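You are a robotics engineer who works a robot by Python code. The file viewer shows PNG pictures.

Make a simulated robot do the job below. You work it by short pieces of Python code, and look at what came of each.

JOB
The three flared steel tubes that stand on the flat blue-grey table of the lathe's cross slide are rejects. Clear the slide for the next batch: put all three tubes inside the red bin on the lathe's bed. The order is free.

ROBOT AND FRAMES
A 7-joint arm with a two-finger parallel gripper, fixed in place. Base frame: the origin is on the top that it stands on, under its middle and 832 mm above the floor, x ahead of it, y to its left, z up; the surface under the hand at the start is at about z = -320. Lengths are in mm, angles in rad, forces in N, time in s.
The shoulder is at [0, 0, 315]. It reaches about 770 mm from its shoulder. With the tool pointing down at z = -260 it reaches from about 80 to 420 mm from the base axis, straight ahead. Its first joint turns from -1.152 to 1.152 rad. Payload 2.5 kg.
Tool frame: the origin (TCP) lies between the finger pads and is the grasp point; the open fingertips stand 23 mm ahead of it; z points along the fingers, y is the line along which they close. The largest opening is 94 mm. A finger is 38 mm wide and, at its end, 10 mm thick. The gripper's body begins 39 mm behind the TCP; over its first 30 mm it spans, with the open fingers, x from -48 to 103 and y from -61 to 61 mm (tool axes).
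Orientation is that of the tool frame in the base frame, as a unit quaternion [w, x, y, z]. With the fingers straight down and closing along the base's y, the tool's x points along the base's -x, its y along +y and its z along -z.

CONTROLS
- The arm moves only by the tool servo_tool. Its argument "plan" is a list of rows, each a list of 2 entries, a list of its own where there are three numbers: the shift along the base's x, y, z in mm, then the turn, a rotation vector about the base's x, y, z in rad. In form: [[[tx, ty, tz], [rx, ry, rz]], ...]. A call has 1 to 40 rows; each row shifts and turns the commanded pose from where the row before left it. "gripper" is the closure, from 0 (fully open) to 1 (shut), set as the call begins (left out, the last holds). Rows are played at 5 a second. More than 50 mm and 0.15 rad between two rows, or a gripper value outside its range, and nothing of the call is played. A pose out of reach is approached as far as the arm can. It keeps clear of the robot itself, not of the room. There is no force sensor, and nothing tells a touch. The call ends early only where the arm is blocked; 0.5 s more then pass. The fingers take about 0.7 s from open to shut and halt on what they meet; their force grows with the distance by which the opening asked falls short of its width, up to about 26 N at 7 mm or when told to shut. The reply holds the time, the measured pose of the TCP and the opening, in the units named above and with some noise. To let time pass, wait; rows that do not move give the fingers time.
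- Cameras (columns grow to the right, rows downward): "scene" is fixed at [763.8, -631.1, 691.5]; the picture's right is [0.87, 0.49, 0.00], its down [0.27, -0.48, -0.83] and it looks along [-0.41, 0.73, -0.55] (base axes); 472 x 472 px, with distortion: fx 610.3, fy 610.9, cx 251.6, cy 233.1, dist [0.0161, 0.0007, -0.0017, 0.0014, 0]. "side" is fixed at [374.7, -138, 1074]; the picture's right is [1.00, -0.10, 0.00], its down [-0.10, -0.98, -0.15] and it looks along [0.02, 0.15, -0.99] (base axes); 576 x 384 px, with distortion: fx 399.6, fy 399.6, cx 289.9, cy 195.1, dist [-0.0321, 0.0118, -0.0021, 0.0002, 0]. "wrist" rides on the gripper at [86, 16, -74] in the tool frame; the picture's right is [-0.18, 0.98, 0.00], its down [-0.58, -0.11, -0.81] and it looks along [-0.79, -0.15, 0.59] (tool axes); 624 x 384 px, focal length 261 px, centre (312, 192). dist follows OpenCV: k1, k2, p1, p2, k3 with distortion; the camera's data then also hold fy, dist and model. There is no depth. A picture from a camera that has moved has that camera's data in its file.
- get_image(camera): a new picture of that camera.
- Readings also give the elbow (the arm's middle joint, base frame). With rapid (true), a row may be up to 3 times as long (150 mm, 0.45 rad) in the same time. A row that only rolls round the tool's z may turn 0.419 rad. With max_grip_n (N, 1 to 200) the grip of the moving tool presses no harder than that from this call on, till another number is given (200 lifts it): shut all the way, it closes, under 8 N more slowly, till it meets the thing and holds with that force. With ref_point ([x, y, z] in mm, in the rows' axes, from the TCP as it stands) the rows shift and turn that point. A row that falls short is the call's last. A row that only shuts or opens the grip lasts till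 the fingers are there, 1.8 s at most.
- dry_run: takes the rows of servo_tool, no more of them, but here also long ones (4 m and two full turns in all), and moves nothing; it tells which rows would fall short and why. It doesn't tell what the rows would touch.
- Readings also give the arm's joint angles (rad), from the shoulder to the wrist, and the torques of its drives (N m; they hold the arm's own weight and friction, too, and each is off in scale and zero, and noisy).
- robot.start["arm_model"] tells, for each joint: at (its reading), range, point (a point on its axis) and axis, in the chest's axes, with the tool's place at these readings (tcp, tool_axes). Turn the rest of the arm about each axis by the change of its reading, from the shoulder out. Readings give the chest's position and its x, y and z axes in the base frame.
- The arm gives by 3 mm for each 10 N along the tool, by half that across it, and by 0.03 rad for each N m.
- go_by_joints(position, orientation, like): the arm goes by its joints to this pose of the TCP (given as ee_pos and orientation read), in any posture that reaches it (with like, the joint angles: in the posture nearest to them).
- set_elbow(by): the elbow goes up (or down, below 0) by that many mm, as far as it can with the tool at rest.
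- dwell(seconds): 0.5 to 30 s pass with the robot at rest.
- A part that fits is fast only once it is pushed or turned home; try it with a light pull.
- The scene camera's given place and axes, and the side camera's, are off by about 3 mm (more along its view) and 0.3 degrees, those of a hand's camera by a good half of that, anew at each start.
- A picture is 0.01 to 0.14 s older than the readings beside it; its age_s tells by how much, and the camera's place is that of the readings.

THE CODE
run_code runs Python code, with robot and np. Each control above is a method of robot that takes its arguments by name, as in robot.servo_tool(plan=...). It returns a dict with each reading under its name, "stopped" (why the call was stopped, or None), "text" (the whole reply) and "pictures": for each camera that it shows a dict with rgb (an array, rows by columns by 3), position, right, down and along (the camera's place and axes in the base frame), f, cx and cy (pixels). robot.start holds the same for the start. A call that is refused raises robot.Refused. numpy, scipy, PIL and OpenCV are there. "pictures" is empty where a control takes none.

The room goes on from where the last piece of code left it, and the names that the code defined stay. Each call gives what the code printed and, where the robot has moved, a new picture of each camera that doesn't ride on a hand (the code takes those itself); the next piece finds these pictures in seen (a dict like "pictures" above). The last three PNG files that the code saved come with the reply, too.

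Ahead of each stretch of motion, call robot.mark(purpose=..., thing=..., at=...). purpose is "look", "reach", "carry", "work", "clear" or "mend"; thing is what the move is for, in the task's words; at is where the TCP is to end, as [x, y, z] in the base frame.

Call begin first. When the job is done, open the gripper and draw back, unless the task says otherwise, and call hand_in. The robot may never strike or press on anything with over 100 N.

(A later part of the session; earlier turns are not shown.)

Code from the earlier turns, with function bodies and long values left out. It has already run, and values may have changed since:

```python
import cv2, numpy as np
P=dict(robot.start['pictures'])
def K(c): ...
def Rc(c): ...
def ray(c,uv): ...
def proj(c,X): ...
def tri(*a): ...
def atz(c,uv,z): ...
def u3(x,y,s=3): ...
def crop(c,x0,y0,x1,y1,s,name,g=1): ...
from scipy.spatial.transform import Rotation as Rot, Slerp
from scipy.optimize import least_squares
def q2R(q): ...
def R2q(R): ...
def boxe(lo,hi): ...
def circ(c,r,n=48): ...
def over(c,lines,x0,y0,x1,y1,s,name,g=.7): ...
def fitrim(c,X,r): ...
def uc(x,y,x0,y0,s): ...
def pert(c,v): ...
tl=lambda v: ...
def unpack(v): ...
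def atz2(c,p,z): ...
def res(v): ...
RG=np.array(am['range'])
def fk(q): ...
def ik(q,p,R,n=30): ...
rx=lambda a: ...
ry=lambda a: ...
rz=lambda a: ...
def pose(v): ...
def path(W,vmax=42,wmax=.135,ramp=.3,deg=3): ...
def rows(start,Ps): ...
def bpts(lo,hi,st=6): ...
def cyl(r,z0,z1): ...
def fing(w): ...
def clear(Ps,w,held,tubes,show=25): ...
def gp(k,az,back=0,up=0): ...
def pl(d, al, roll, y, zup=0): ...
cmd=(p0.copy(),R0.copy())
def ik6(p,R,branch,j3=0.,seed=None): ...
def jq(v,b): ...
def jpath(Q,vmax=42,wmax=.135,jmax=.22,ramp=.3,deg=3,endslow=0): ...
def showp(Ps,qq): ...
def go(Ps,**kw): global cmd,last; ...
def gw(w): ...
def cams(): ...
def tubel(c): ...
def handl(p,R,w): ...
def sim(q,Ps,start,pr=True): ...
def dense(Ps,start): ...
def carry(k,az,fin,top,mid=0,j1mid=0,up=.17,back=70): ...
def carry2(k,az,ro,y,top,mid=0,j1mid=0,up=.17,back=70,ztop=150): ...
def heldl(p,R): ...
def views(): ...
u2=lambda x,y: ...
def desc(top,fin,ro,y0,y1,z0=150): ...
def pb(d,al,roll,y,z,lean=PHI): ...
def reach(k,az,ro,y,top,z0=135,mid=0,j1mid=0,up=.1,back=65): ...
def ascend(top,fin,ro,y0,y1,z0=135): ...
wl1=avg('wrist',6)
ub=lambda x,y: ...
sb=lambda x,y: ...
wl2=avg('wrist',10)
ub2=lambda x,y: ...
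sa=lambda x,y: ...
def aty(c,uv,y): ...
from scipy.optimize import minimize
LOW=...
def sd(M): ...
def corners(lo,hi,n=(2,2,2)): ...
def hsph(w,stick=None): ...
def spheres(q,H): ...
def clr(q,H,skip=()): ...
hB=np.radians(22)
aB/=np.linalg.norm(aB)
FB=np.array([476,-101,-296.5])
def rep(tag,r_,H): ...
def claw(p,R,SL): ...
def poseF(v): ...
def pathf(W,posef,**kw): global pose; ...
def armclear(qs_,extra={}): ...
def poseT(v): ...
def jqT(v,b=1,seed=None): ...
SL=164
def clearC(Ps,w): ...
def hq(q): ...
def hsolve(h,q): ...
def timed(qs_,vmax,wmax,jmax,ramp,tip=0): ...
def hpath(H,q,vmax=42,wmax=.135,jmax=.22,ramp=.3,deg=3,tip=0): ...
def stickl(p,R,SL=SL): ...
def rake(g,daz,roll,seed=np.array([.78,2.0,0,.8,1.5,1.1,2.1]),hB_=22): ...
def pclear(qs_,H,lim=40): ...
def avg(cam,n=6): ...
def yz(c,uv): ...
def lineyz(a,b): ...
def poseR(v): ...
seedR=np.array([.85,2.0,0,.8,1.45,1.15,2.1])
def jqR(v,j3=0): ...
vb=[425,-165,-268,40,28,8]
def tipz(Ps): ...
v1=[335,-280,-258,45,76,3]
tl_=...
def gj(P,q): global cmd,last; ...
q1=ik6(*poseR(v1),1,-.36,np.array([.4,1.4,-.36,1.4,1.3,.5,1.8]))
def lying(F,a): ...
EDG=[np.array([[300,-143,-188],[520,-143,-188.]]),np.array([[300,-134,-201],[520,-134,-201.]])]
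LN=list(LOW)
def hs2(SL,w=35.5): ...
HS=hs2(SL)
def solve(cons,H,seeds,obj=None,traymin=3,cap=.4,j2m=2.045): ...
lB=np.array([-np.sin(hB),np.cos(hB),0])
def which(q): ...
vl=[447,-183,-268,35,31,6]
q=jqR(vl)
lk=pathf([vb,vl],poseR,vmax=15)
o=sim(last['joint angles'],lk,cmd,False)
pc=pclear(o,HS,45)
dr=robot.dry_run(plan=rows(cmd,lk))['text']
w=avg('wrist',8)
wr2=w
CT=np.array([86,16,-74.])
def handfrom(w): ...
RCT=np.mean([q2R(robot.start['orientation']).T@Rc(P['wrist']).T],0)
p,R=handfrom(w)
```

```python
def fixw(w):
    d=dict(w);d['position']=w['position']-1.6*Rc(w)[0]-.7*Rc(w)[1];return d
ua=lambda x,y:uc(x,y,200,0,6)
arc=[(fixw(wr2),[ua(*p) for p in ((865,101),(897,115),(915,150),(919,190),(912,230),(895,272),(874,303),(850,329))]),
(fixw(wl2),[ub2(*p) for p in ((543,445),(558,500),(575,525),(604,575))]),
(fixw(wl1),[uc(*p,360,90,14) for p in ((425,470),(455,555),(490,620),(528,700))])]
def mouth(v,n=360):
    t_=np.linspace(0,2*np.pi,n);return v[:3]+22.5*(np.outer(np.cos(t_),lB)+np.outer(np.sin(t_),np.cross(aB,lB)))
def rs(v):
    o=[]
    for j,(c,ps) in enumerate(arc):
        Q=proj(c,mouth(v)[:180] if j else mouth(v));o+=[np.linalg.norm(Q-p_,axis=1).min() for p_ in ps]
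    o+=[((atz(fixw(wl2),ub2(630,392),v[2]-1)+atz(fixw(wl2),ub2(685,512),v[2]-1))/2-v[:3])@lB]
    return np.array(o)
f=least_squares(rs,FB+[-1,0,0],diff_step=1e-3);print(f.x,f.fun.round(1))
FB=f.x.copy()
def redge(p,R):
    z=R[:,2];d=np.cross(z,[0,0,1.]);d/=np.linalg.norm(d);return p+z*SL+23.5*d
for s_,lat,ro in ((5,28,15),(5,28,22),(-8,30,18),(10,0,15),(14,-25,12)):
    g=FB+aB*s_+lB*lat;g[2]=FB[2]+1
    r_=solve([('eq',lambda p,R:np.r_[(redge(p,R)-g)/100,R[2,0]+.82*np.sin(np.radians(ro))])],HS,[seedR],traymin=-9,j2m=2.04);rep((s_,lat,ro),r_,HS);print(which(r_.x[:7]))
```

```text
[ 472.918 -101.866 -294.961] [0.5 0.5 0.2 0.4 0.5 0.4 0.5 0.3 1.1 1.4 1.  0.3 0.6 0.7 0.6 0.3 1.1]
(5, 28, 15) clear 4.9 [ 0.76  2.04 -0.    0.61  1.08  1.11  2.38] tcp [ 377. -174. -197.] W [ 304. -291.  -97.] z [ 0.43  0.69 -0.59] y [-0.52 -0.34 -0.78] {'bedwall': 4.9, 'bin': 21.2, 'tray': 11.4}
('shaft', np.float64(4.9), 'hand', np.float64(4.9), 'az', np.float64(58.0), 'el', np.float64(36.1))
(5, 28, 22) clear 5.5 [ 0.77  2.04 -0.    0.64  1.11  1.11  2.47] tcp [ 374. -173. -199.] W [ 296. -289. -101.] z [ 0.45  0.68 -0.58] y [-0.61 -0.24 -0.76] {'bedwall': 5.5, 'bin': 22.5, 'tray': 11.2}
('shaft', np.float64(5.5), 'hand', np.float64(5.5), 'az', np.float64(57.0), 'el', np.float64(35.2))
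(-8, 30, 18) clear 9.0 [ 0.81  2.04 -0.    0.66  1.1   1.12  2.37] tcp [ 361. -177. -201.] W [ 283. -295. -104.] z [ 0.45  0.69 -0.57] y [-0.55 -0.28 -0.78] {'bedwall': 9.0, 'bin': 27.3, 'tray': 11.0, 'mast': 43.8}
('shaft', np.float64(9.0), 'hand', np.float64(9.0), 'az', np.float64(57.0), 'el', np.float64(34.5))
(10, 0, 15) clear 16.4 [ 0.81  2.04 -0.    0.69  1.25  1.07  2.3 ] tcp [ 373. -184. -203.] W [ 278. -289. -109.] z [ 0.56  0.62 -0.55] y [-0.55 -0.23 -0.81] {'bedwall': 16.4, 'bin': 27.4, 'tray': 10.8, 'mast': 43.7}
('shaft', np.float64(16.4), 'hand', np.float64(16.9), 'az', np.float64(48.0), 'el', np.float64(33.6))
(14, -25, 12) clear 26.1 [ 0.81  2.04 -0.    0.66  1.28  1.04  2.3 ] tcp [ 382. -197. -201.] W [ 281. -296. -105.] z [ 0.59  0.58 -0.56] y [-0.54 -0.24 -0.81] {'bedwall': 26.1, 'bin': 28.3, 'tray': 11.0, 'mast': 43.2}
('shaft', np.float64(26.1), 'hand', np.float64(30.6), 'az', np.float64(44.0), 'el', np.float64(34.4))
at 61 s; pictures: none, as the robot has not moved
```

```python
Rb=np.array([[0,0,1],[-1,0,0],[0,-1,0]],float)
def poseE(v):
    s_,lat,z,az,el,ro=v
    R=rz(az)@ry(el)@rx(ro)@Rb;g=FB+aB*s_+lB*lat;g[2]=z
    return g-redge(np.zeros(3),R),R
def toE(P_):
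    e=redge(*P_)-FB;return e@np.r_[aB[:2],0],e@lB,e[2]+FB[2]
STK=np.vstack([circ([0,0,z],r_,48) for z,r_ in [(z,17.8) for z in np.arange(60,SL-29,3)]+[(z,17.8+5.7*(z-SL+29)/14) for z in np.arange(SL-29,SL-15,2)]+[(z,23.5) for z in np.linspace(SL-15,SL,11)]])
def gapB(P_,F=None,a=None):
    F=FB if F is None else F;a=aB if a is None else a
    M=STK@P_[1].T+P_[0]-F;s_=M@a;rr=np.linalg.norm(M-np.outer(s_,a),axis=1);rad=np.interp(s_,[15,29],[23.5,17.8])
    dr_=rr-rad;ds=np.maximum(-s_,s_-175);return (np.hypot(np.maximum(dr_,0),np.maximum(ds,0))+np.minimum(np.maximum(dr_,ds),0)).min().round(1)
e0=[*toE(cmd),35,31,6];print(e0)
P2=[-11,29,-293.5,56,35,15];P3=[5,28,-294,57,35.7,15]
ap=pathf([e0,[-45,-45,-280,42,33,10],[-28,10,-293,52,34.5,14],P2],poseE,vmax=14,wmax=.07,ramp=.5)
ad=pathf([P2,P3],poseE,vmax=6)
sw=pathf([P3,[9,12,-294,54,35,15],[13,-8,-294,50,34.5,14],[15,-28,-294,47,34.5,13]],poseE,vmax=6,wmax=.03)
o=sim(last['joint angles'],ap+ad+sw,cmd,False)
for q,P_ in zip(o,ap+ad+sw):print(q.round(2),np.round(toE(P_)),gapB(P_),which(q)[:4],(STK@P_[1].T+P_[0])[:,2].min().round())
print(pclear(o,HS,30))
dr=robot.dry_run(plan=rows(cmd,ap+ad+sw))['text'];print(dr,len(ap),len(ad),len(sw))
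```

```text
[np.float64(-37.321905440531), np.float64(-85.69214004556765), np.float64(-247.85656843350034), 35, 31, 6]
[ 0.96  1.89 -0.06  0.9   1.4   1.11  2.08] [ -38.  -82. -251.] 59.9 ('shaft', np.float64(38.4), 'hand', np.float64(89.3)) -271.0
[ 0.94  1.91 -0.07  0.87  1.38  1.12  2.1 ] [ -39.  -70. -259.] 54.6 ('shaft', np.float64(37.9), 'hand', np.float64(82.6)) -279.0
[ 0.92  1.94 -0.08  0.84  1.36  1.13  2.12] [ -39.  -54. -268.] 46.5 ('shaft', np.float64(39.5), 'hand', np.float64(72.3)) -288.0
[ 0.9   1.96 -0.1   0.81  1.34  1.13  2.15] [ -37.  -37. -276.] 36.6 ('shaft', np.float64(35.4), 'hand', np.float64(60.9)) -296.0
[ 0.87  1.98 -0.1   0.79  1.32  1.14  2.17] [ -33.  -20. -283.] 29.0 ('shaft', np.float64(30.2), 'hand', np.float64(49.0)) -302.0
[ 0.84  1.99 -0.11  0.77  1.3   1.14  2.2 ] [ -29.   -4. -288.] 24.2 ('shaft', np.float64(24.4), 'hand', np.float64(36.9)) -307.0
[ 0.8   2.   -0.11  0.75  1.29  1.14  2.22] [ -22.   11. -291.] 18.5 ('shaft', np.float64(18.2), 'hand', np.float64(25.0)) -310.0
[ 0.77  2.01 -0.12  0.74  1.28  1.15  2.25] [ -17.   22. -293.] 14.0 ('shaft', np.float64(12.7), 'hand', np.float64(15.6)) -312.0
[ 0.76  2.01 -0.12  0.72  1.27  1.15  2.26] [ -12.   27. -293.] 12.4 ('shaft', np.float64(9.4), 'hand', np.float64(10.3)) -313.0
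[ 0.75  2.01 -0.12  0.72  1.27  1.15  2.26] [ -11.   29. -294.] 12.0 ('shaft', np.float64(8.3), 'hand', np.float64(8.7)) -313.0
[ 0.75  2.02 -0.12  0.71  1.27  1.15  2.27] [  -8.   29. -294.] 9.8 ('shaft', np.float64(7.8), 'hand', np.float64(7.9)) -313.0
[ 0.74  2.02 -0.12  0.69  1.26  1.15  2.29] [  -5.   29. -294.] 6.9 ('shaft', np.float64(6.9), 'hand', np.float64(6.8)) -313.0
[ 0.73  2.03 -0.12  0.67  1.26  1.15  2.31] [  -1.   28. -294.] 4.6 ('shaft', np.float64(6.1), 'hand', np.float64(5.7)) -313.0
[ 0.72  2.03 -0.12  0.65  1.26  1.15  2.32] [   3.   28. -294.] 2.4 ('shaft', np.float64(5.3), 'hand', np.float64(4.6)) -313.0
[ 0.72  2.04 -0.12  0.64  1.26  1.15  2.33] [   5.   28. -294.] 1.1 ('shaft', np.float64(4.9), 'hand', np.float64(4.0)) -313.0
[ 0.72  2.04 -0.12  0.63  1.26  1.15  2.34] [   6.   24. -294.] -1.8 ('shaft', np.float64(6.7), 'hand', np.float64(6.5)) -313.0
[ 0.73  2.06 -0.12  0.6   1.27  1.15  2.36] [   8.   16. -294.] -7.5 ('shaft', np.float64(10.4), 'hand', np.float64(11.4)) -313.0
[ 0.74  2.07 -0.11  0.57  1.28  1.14  2.37] [  10.    8. -294.] -11.5 ('shaft', np.float64(14.1), 'hand', np.float64(16.4)) -313.0
[ 0.75  2.08 -0.11  0.55  1.28  1.14  2.38] [  11.   -1. -294.] -13.8 ('shaft', np.float64(17.9), 'hand', np.float64(21.5)) -313.0
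[ 0.76  2.09 -0.11  0.53  1.29  1.14  2.39] [  13.   -9. -294.] -14.1 ('shaft', np.float64(21.6), 'hand', np.float64(26.5)) -313.0
[ 0.77  2.1  -0.1   0.5   1.3   1.13  2.4 ] [  14.  -18. -294.] -6.2 ('shaft', np.float64(25.4), 'hand', np.float64(31.5)) -313.0
[ 0.78  2.12 -0.1   0.47  1.3   1.13  2.42] [  15.  -25. -294.] -2.9 ('shaft', np.float64(28.9), 'hand', np.float64(36.2)) -313.0
[ 0.78  2.12 -0.1   0.46  1.3   1.13  2.42] [  15.  -28. -294.] -4.3 ('shaft', np.float64(30.2), 'hand', np.float64(37.9)) -313.0
{'tray': (11.0, 19), 'bedwall': (4.0, 14), 'bin': (7.5, 22)}
would fall short: row 20 (row 20: joint 2 at its end (1 is at the shoulder); short by 5.0 mm and 0.017 rad; no clear posture reaches the last pose from here; it does with the tool turned by [-0.209, 0.087, -0.122] rad about the base axes) 10 5 8
at 61 s; pictures: scene, side
```

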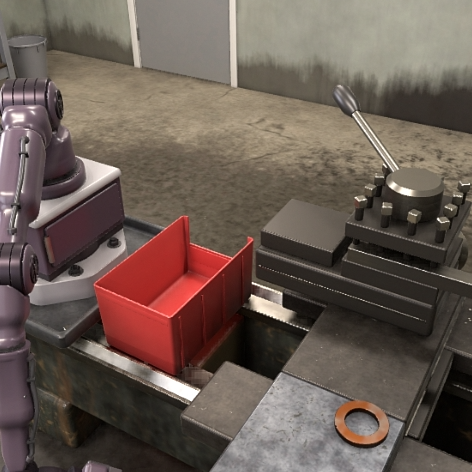

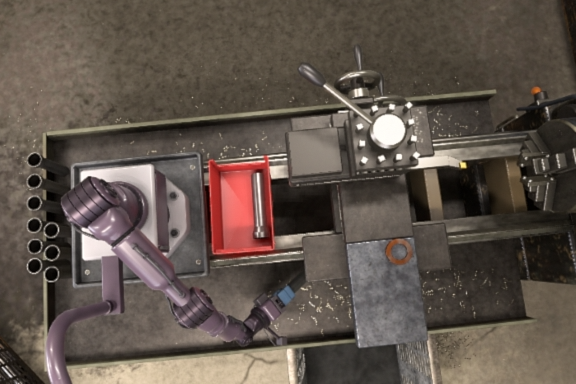

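```python
sw=pathf([P3,[9,12,-294,51.5,34.7,15],[13,-8,-294,47,34.7,14],[15,-28,-294,43.5,35.2,13]],poseE,vmax=6,wmax=.03)
o=sim(last['joint angles'],ap+ad+sw,cmd,False);print(o[:,1].round(3),pclear(o,HS,30),[which(q)[1] for q in o[14:]])
dr=robot.dry_run(plan=rows(cmd,ap+ad+sw))['text'];print(dr);assert 'every row' in dr
robot.mark(purpose='mend',thing='second flared steel tube (roll it outward with the rake)',at=sw[-1][0].round(1).tolist())
go(ap);print(last['joint torques'])
def rk(F=None,a=None):
    global w
    w=fixw(avg('wrist',6));p,R=np.array(last['ee_pos']),q2R(last['orientation']);print('edge',np.round(toE((p,R)),1),'claw',claw(p,R,SL).round(1))
    over(w,stickl(p,R)[2:]+lying(FB if F is None else F,aB if a is None else a)+EDG[1:],200,0,420,160,6,'a.png',.5);crop(w,0,0,624,384,2,'b.png',.55)
rk()
```

```text
[1.892 1.914 1.939 1.961 1.978 1.991 2.001 2.008 2.012 2.013 2.016 2.021 2.026 2.032 2.036 2.035 2.033 2.031 2.029 2.026 2.024 2.022 2.019 2.017
 2.016] {'tray': (11.1, 21), 'bedwall': (4.0, 14), 'bin': (17.6, 14)} [np.float64(4.9), np.float64(5.5), np.float64(7.2), np.float64(9.1), np.float64(11.0), np.float64(13.3), np.float64(15.8), np.float64(18.6), np.float64(21.8), np.float64(24.8), np.float64(25.8)]
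every row is in reach
None 63.5 pos [357.7, -177.1, -198.9] err [0.4 0.2 0.5] [-0.001  0.001 -0.004] w 35.2 q [0.757, 2.009, -0.103, 0.73, 1.257, 1.136, 2.26] elbow [190.5, -182.5, 163.4]
[-0.54, -11.8, 1.13, -2.71, 0.57, 1.46, -0.01]
edge [ -10.4   28.5 -293.1] claw [ 425.6  -77.3 -312.4]
at 63 s; pictures: scene, side, a.png, b.png
```

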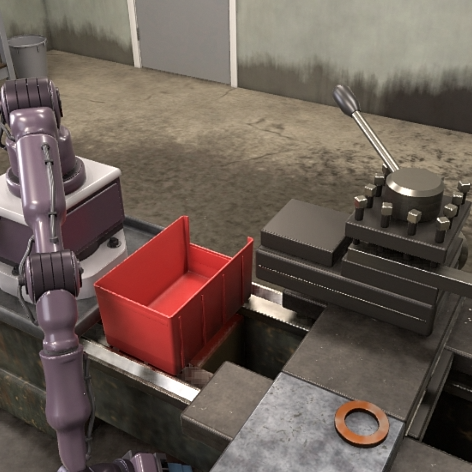

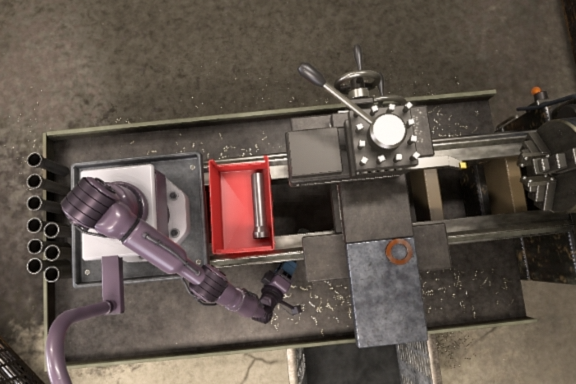

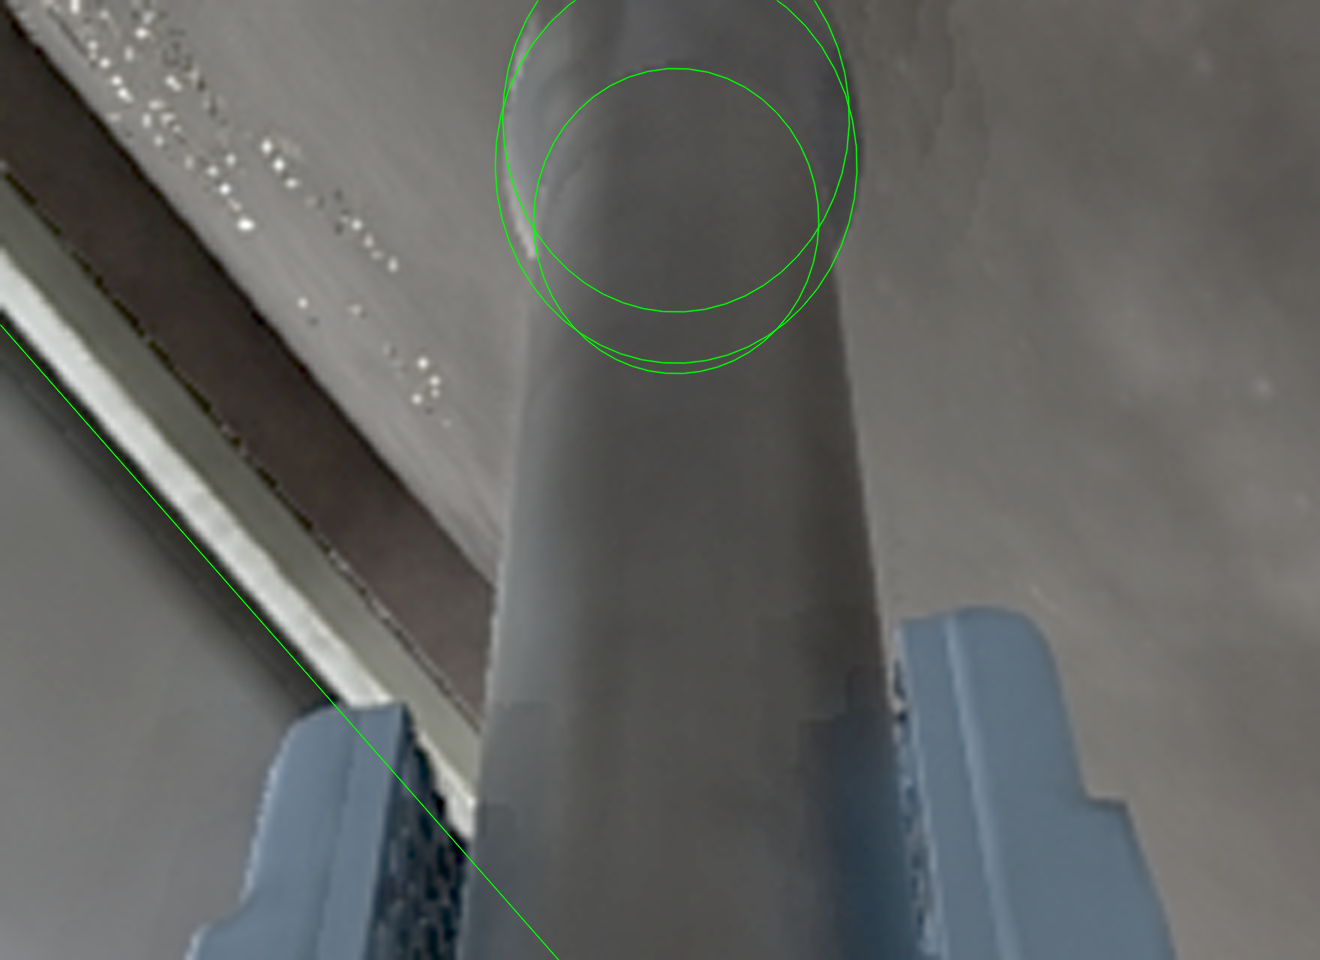

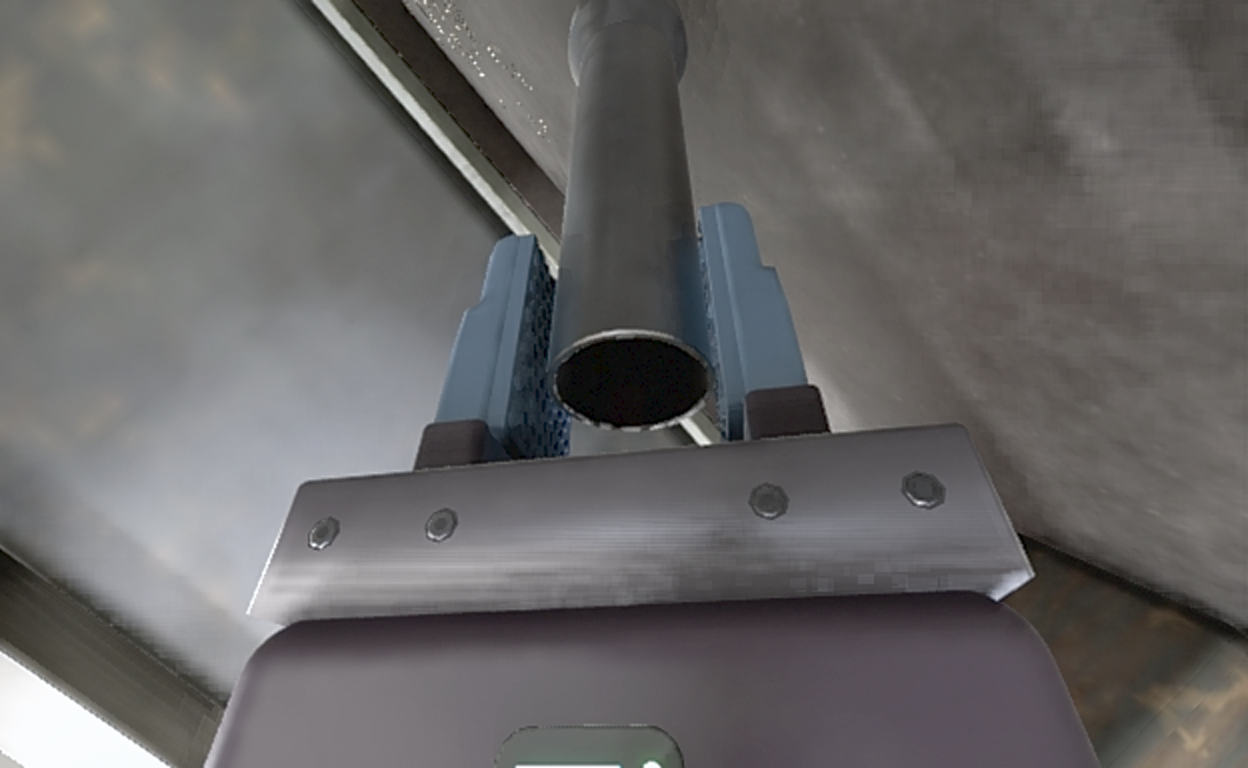

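```python
go(ad);print(last['joint torques'])
go(sw);print(last['joint torques'])
rk()
```

```text
None 64.7 pos [374.0, -173.0, -198.6] err [-0.8 -0.1 -0.3] [ 0.001 -0.    -0.003] w 35.2 q [0.723, 2.032, -0.106, 0.649, 1.243, 1.14, 2.33] elbow [192.0, -172.0, 160.9]
[-0.29, -11.84, 1.15, -2.96, 0.64, 1.34, -0.02]
None 67.1 pos [384.1, -197.4, -200.6] err [ 0.2  0.  -1.1] [-0.002  0.001  0.004] w 35.2 q [0.785, 2.021, -0.04, 0.689, 1.339, 1.033, 2.302] elbow [183.7, -182.6, 158.0]
[0.2, -12.86, 1.11, -3.22, 0.67, 1.37, 0.01]
edge [  14.9  -27.7 -295.4] claw [ 471.1 -114.3 -314.5]
at 67 s; pictures: scene, side, a.png, b.png
```

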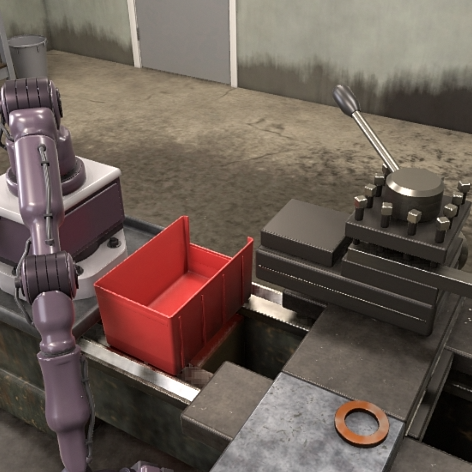

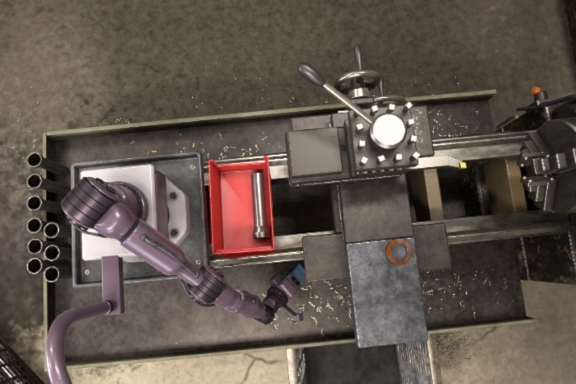

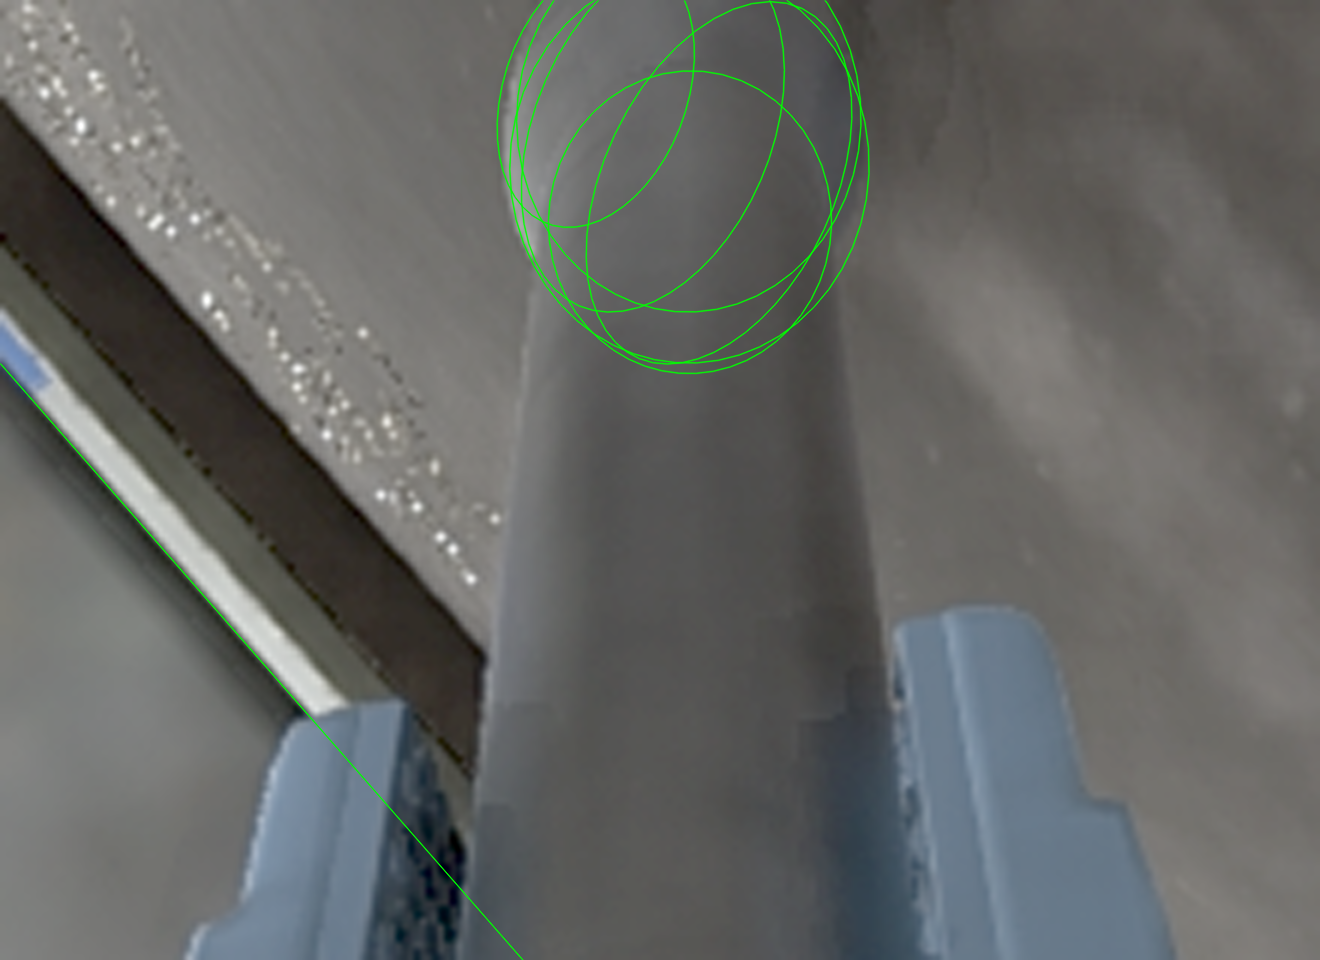

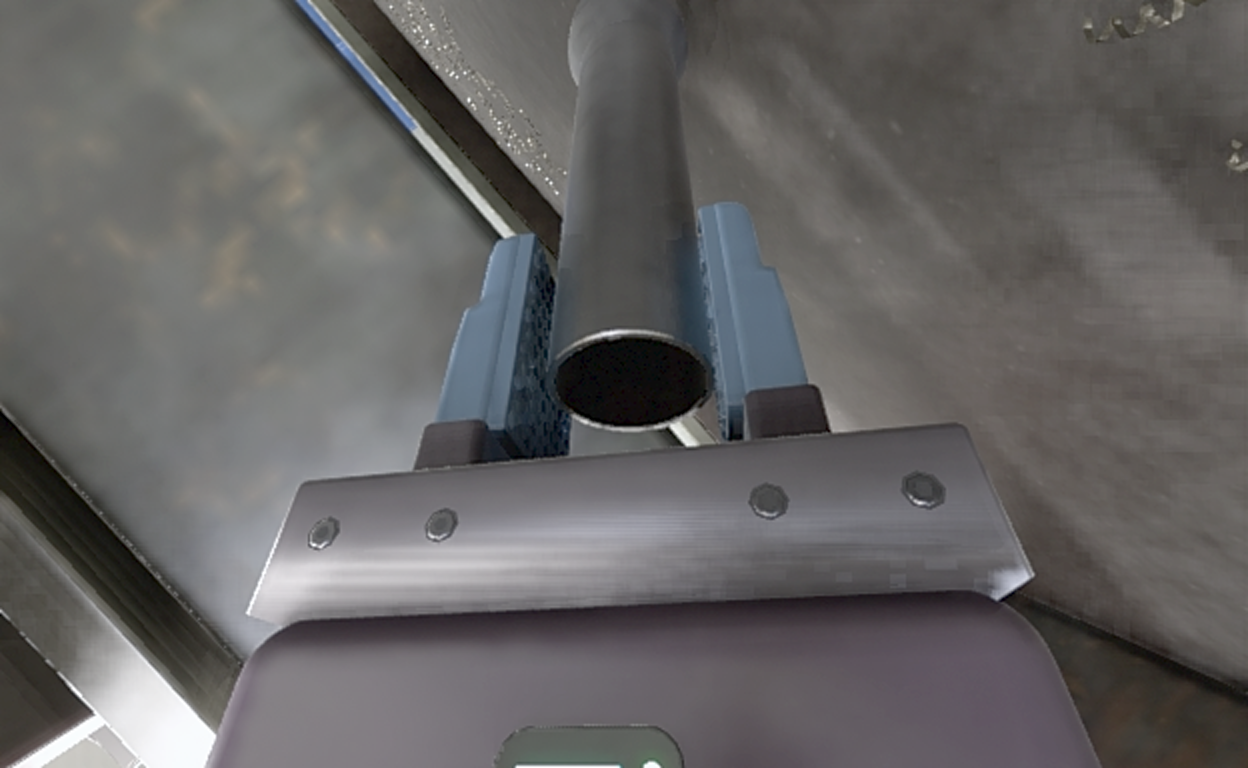

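```python
def toR(P_):
    p,R=P_;z=R[:,2];az=np.degrees(np.arctan2(z[1],z[0]));el=np.degrees(np.arcsin(-z[2]));M=(rz(az)@ry(el)).T@R@Rb.T
    return [*claw(p,R,SL),az,el,np.degrees(np.arctan2(M[2,1],M[1,1]))]
c0=toR(cmd);print(np.round(c0,1))
vl=[485,-222,-238,27,40,6]
lk=pathf([c0,[c0[0]-30,c0[1]-16,-305,42,35,12],[435,-160,-245,37,35,9],vl],poseR,vmax=18,wmax=.07)
Fg=np.array([495,-151,FB[2]]);ag=np.array([np.cos(.47),np.sin(.47),-.035])
o=sim(last['joint angles'],lk,cmd,False);pc=pclear(o,HS,45);print(o[-1].round(2),pc,[gapB(P_,Fg,ag) for P_ in lk])
dr=robot.dry_run(plan=rows(cmd,lk))['text'];print(dr)
assert 'every row' in dr and min(v[0] for k,v in pc.items() if k!='tray')>18 and min(gapB(P_,Fg,ag) for P_ in lk[1:])>3
robot.mark(purpose='mend',thing='second flared steel tube (see where it has rolled)',at=lk[-1][0].round(1).tolist())
go(lk);print(last['joint torques'])
rk(Fg,ag);wv1=w;over(w,lying(Fg,ag),230,0,480,160,5,'a.png',.5)
```

```text
[ 471.3 -114.5 -313.2   43.5   35.2   13. ]
[ 0.88  1.64 -0.01  1.15  1.49  0.86  2.14] {'bedwall': (21.4, 4), 'bin': (37.9, 0), 'tray': (13.2, 0)} [np.float64(-0.9), np.float64(3.6), np.float64(14.5), np.float64(25.6), np.float64(37.1), np.float64(48.2), np.float64(54.0), np.float64(57.3), np.float64(61.3), np.float64(63.0)]
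every row is in reach
None 69.4 pos [385.8, -273.9, -115.6] err [-0.7 -1.7 -1. ] [-0.001 -0.001 -0.003] w 35.2 q [0.873, 1.642, -0.026, 1.147, 1.508, 0.869, 2.136] elbow [189.6, -228.9, 265.0]
[0.42, -14.06, 1.34, -2.64, 0.59, 1.25, -0.09]
edge [ -18.  -139.9 -220.9] claw [ 484.6 -224.1 -238.9]
at 69 s; pictures: scene, side, b.png, a.png
```

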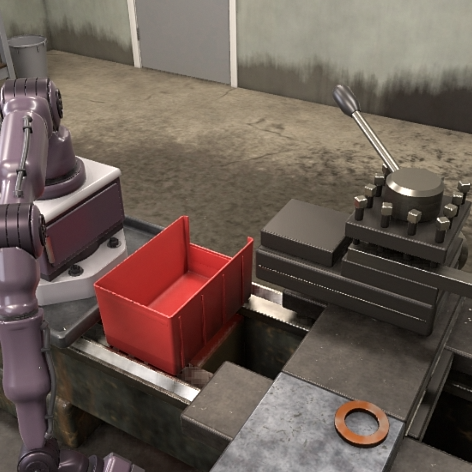

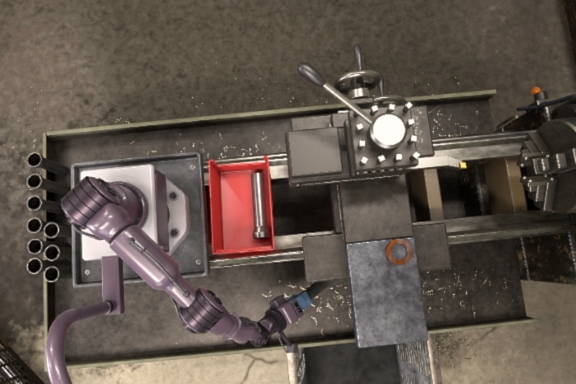

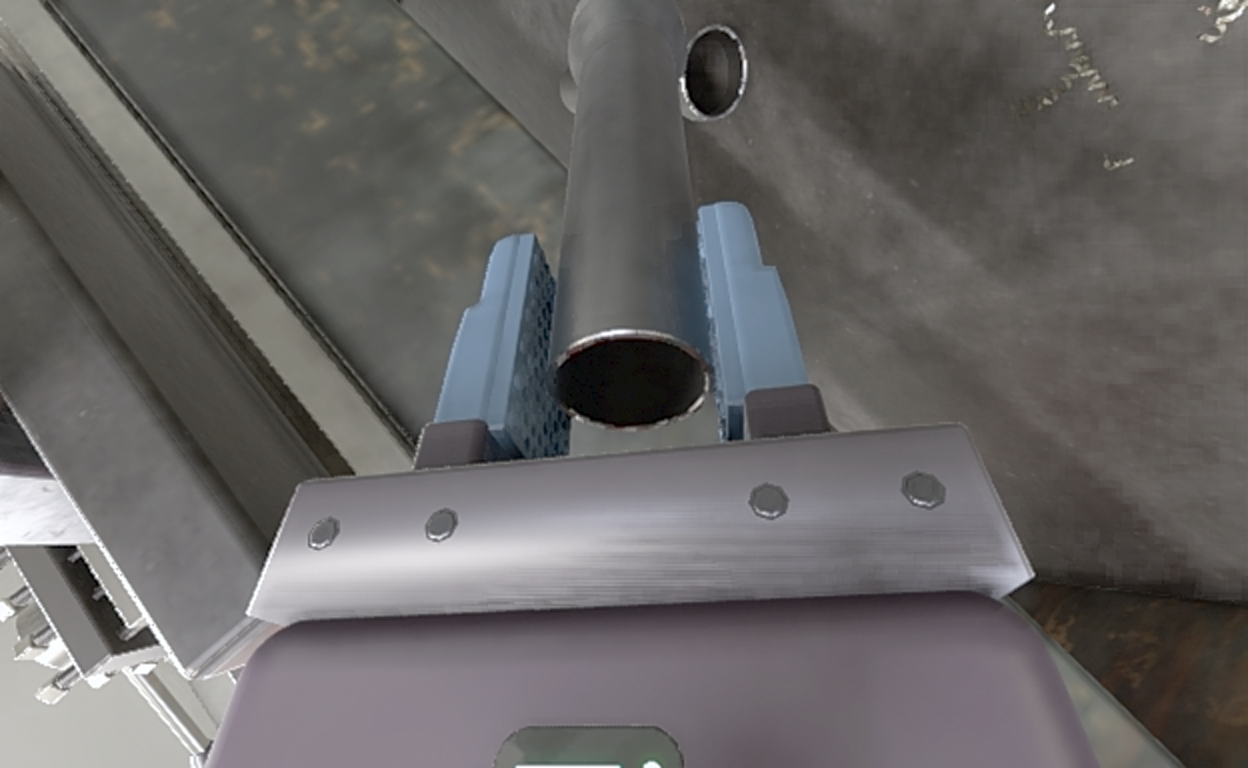

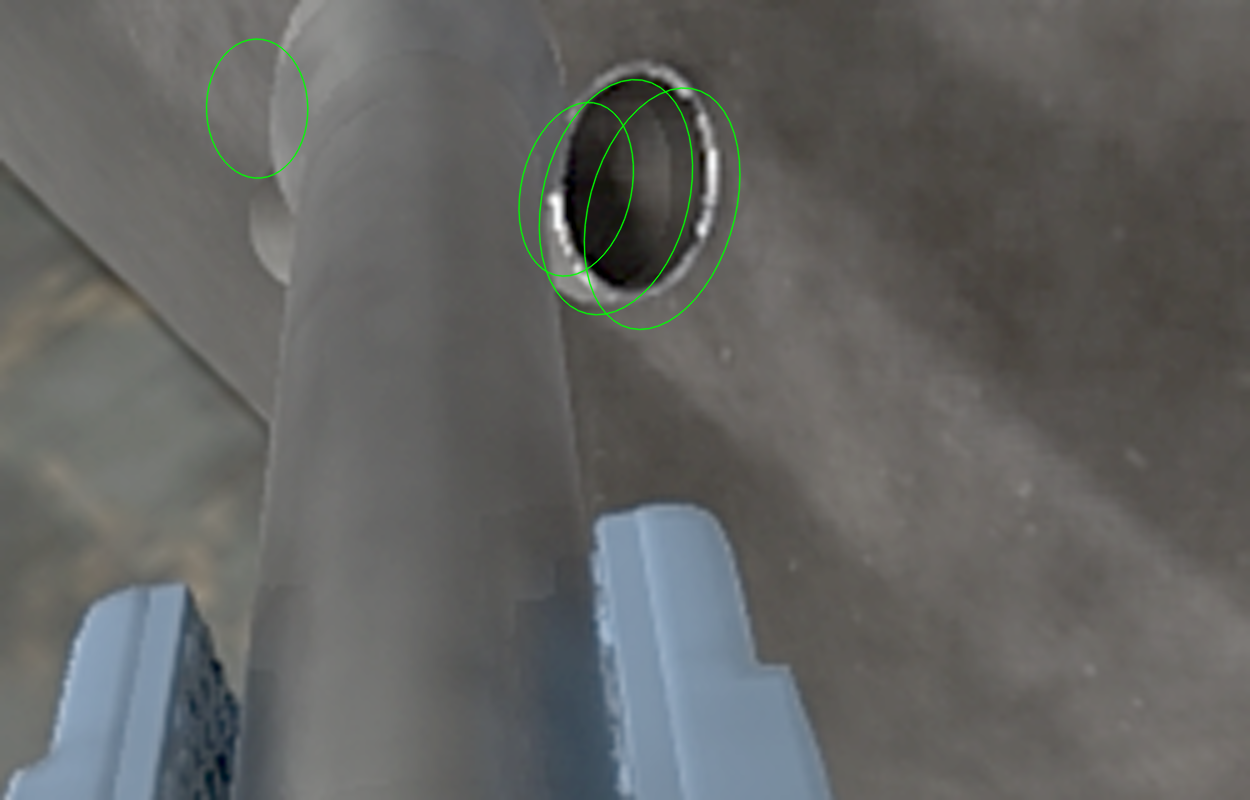

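```python
def frameB(h):
    a=np.array([np.cos(h),np.sin(h),-.035]);a/=np.linalg.norm(a);l=np.array([-np.sin(h),np.cos(h),0]);return a,l,np.cross(a,l)
def ringB(F,h,s_,r_,n=360):
    a,l,u=frameB(h);t_=np.linspace(0,2*np.pi,n);return F+a*s_+r_*(np.outer(np.cos(t_),l)+np.outer(np.sin(t_),u))
def fitB(c,mp,fp,x0,z=-295):
    def rs(v):
        F=np.r_[v[:2],z];Q=proj(c,ringB(F,v[2],0,22.5,1500));Q2=proj(c,ringB(F,v[2],175,17.8,1500))
        return np.array([np.linalg.norm(Q-p_,axis=1).min() for p_ in mp]+[np.linalg.norm(Q2-p_,axis=1).min() for p_ in fp])
    f=least_squares(rs,x0,x_scale=[1,1,.01],diff_step=[1e-4,3e-4,2e-3]);print(f.x[:2].round(1),np.degrees(f.x[2]).round(1),f.fun.round(1));return np.r_[f.x[:2],z],f.x[2]
uv=lambda x,y:uc(x,y,230,0,5)
mp=[uv(*p) for p in ((643,68),(686,92),(712,160),(702,228),(670,278),(630,294),(583,275),(563,240),(556,198),(575,115),(605,80))]
fp=[uv(*p) for p in ((250,215),(254,245),(268,270),(287,282))]
F1,h1=fitB(wv1,mp,fp,[501,-154,.6])
a1,l1,u1=frameB(h1);print('foot',F1+a1*175)
over(wv1,lying(F1,a1),230,0,480,160,5,'a.png',.5)
for drag in (0,50,100,150,200,250):
    g=F1+a1*(31-drag);g[2]=-277
    for daz in (0,):
        r_=solve([('eq',lambda p,R:np.r_[(claw(p,R,SL)-g)/100,R[2,0],np.arctan2(R[1,2],R[0,2])-h1-daz])],HS,[seedR],j2m=2.02,cap=.25,obj=lambda q:-fk(q)[1][2,2]*.3+q[2]**2*.3);rep((drag,(F1-a1*drag)[:2].round()),r_,HS)
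        if r_ is not None:print(which(r_.x[:7]))
```

```text
[ 503.7 -152.2] 40.1 [0.7 0.6 0.3 0.7 0.9 1.1 0.1 0.  0.2 0.5 0.7 1.3 1.2 0.7 0.4]
foot [ 637.48   -39.537 -301.121]
(0, array([ 504., -152.])) clear 14.6 [ 0.76  2.02 -0.    0.55  1.32  1.05  2.24] tcp [ 431. -213. -169.] W [ 321. -306.  -78.] z [ 0.65  0.54 -0.54] y [-0.41 -0.35 -0.84] {'bedwall': 14.6, 'bin': 26.0}
('shaft', np.float64(14.6), 'hand', np.float64(44.9), 'az', np.float64(40.0), 'el', np.float64(32.4))
(50, array([ 465., -184.])) clear 25.0 [ 0.88  2.02 -0.    0.56  1.25  1.11  2.21] tcp [ 392. -246. -170.] W [ 281. -339.  -80.] z [ 0.65  0.55 -0.53] y [-0.41 -0.34 -0.85] {'bedwall': 33.0, 'bin': 44.1, 'mast': 38.6}
('shaft', np.float64(33.0), 'hand', np.float64(77.6), 'az', np.float64(40.0), 'el', np.float64(32.0))
(100, array([ 427., -217.])) clear 25.0 [ 0.99  2.02 -0.    0.55  1.15  1.16  2.2 ] tcp [ 355. -278. -169.] W [ 244. -370.  -77.] z [ 0.65  0.54 -0.54] y [-0.41 -0.35 -0.84] {'mast': 27.8}
('shaft', np.float64(54.7), 'hand', np.float64(109.2), 'az', np.float64(40.0), 'el', np.float64(32.5))
(150, array([ 389., -249.])) clear 25.0 [ 1.06  1.97 -0.05  0.61  1.12  1.18  2.17] tcp [ 321. -306. -163.] W [ 214. -396.  -64.] z [ 0.62  0.53 -0.58] y [-0.44 -0.37 -0.82] {'mast': 25.0}
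('shaft', np.float64(81.1), 'hand', np.float64(137.6), 'az', np.float64(40.0), 'el', np.float64(35.3))
(200, array([ 351., -281.])) clear 25.0 [ 1.09  1.92 -0.16  0.65  1.16  1.21  2.14] tcp [ 288. -334. -156.] W [ 186. -420.  -49.] z [ 0.6   0.5  -0.63] y [-0.48 -0.4  -0.78] {'mast': 25.0}
('shaft', np.float64(109.5), 'hand', np.float64(164.9), 'az', np.float64(40.0), 'el', np.float64(38.8))
(250, array([ 313., -313.])) clear 25.0 [ 1.09  1.8  -0.22  0.82  1.14  1.13  2.11] tcp [ 262. -355. -143.] W [ 171. -432.  -19.] z [ 0.53  0.45 -0.72] y [-0.55 -0.46 -0.69] {'mast': 37.4}
('shaft', np.float64(138.0), 'hand', np.float64(186.2), 'az', np.float64(40.0), 'el', np.float64(46.1))
at 69 s; pictures: a.png
```

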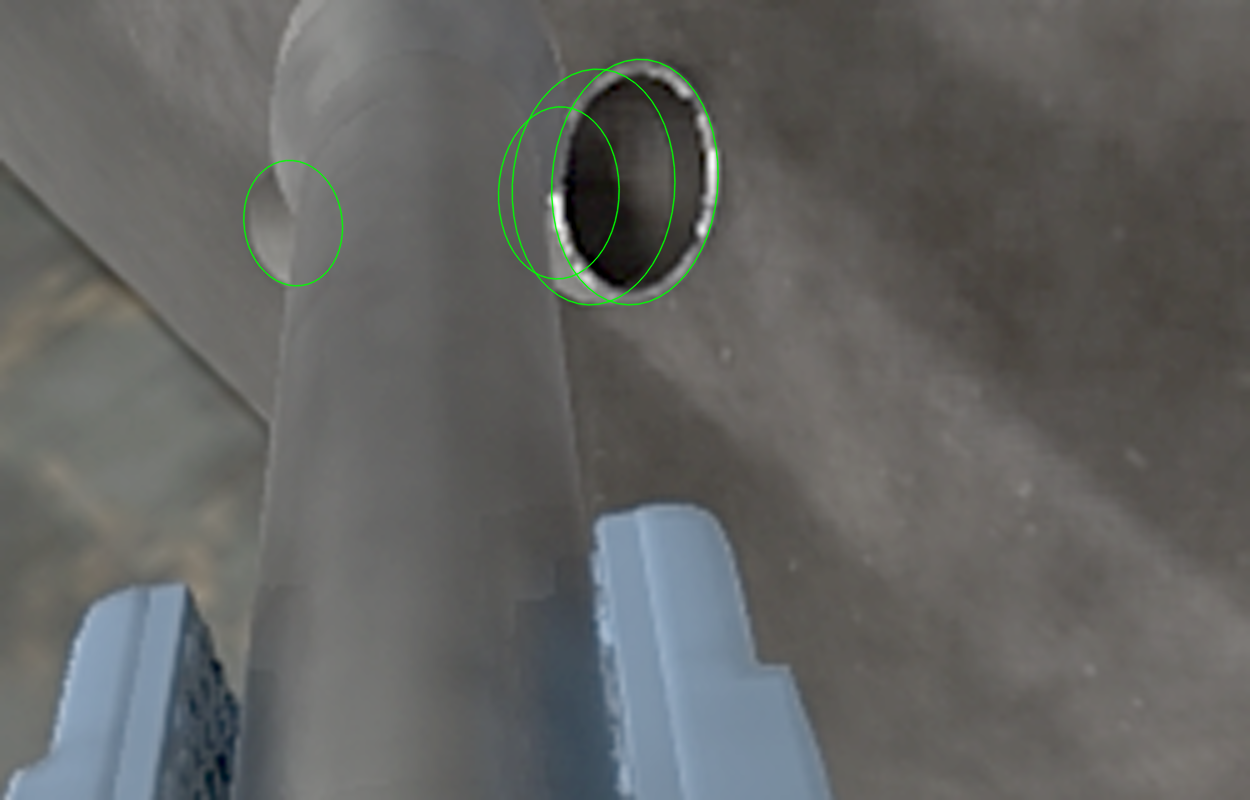

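```python
def onB(F,h,s_,z,el,lat=0,daz=0,ro=0):
    a,l,_=frameB(h);g=F+a*s_+l*lat;return [g[0],g[1],z,np.degrees(h)+daz,el,ro]
c0=toR(cmd)
ap=pathf([c0,onB(F1,h1,-15,-256,34,-15,-2,2),onB(F1,h1,20,-262,33),onB(F1,h1,35,-271,33)],poseR,vmax=16,wmax=.06,ramp=.5)
ld=pathf([onB(F1,h1,35,-271,33),onB(F1,h1,35,-282,33.3)],poseR,vmax=4)
dg=pathf([onB(F1,h1,35,-282,33.3),onB(F1,h1,-10,-282,33.5),onB(F1,h1,-55,-282,34),onB(F1,h1,-100,-282,36)],poseR,vmax=9,ramp=.25)
o=sim(last['joint angles'],ap+ld+dg,cmd,False);print(o[:,:3].max(0),o[:,:3].min(0),pclear(o,HS,30),[gapB(P_,F1,a1) for P_ in ap+ld])
dr=robot.dry_run(plan=rows(cmd,ap+ld+dg))['text'];print(dr,len(ap),len(ld),len(dg))
assert 'every row' in dr and min(v[0] for v in pclear(o,HS,30).values())>5 and min(gapB(P_,F1,a1) for P_ in ap)>3
robot.mark(purpose='mend',thing='second flared steel tube (hook its shoulder and drag it out)',at=dg[-1][0].round(1).tolist())
go(ap);print(last['joint torques'])
rk(F1,a1);import shutil;shutil.copy('a.png','c.png')
go(ld);print(last['joint torques'])
rk(F1,a1)
```

```text
[ 0.964  2.031 -0.02 ] [ 0.735  1.649 -0.156] {'bedwall': (7.9, 9), 'bin': (20.1, 13)} [np.float64(64.3), np.float64(57.1), np.float64(47.1), np.float64(36.1), np.float64(24.1), np.float64(14.0), np.float64(9.5), np.float64(9.8), np.float64(8.5), np.float64(7.4), np.float64(4.9), np.float64(1.7), np.float64(-1.5), np.float64(-3.6)]
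every row is in reach 10 4 17
None 71.7 pos [435.0, -210.8, -161.3] err [ 0.  -0.8  0.7] [-0.002  0.003 -0.002] w 35.2 q [0.745, 1.963, -0.012, 0.637, 1.358, 1.03, 2.213] elbow [195.4, -182.7, 174.7]
[-0.19, -13.48, 1.62, -3.33, 0.91, 1.16, -0.05]
edge [  61.8  -66.8 -251.1] claw [ 530.3 -130.9 -270.8]
None 72.9 pos [434.7, -210.1, -171.2] err [-0.7 -0.5  1.1] [ 0.006 -0.006 -0.001] w 35.2 q [0.745, 2.035, -0.021, 0.525, 1.346, 1.044, 2.255] elbow [186.5, -173.7, 153.5]
[0.39, -12.05, 0.76, -3.74, 0.47, 0.87, -0.02]
edge [  62.3  -65.7 -260.1] claw [ 530.5 -129.6 -279.8]
at 73 s; pictures: scene, side, c.png, a.png, b.png
```

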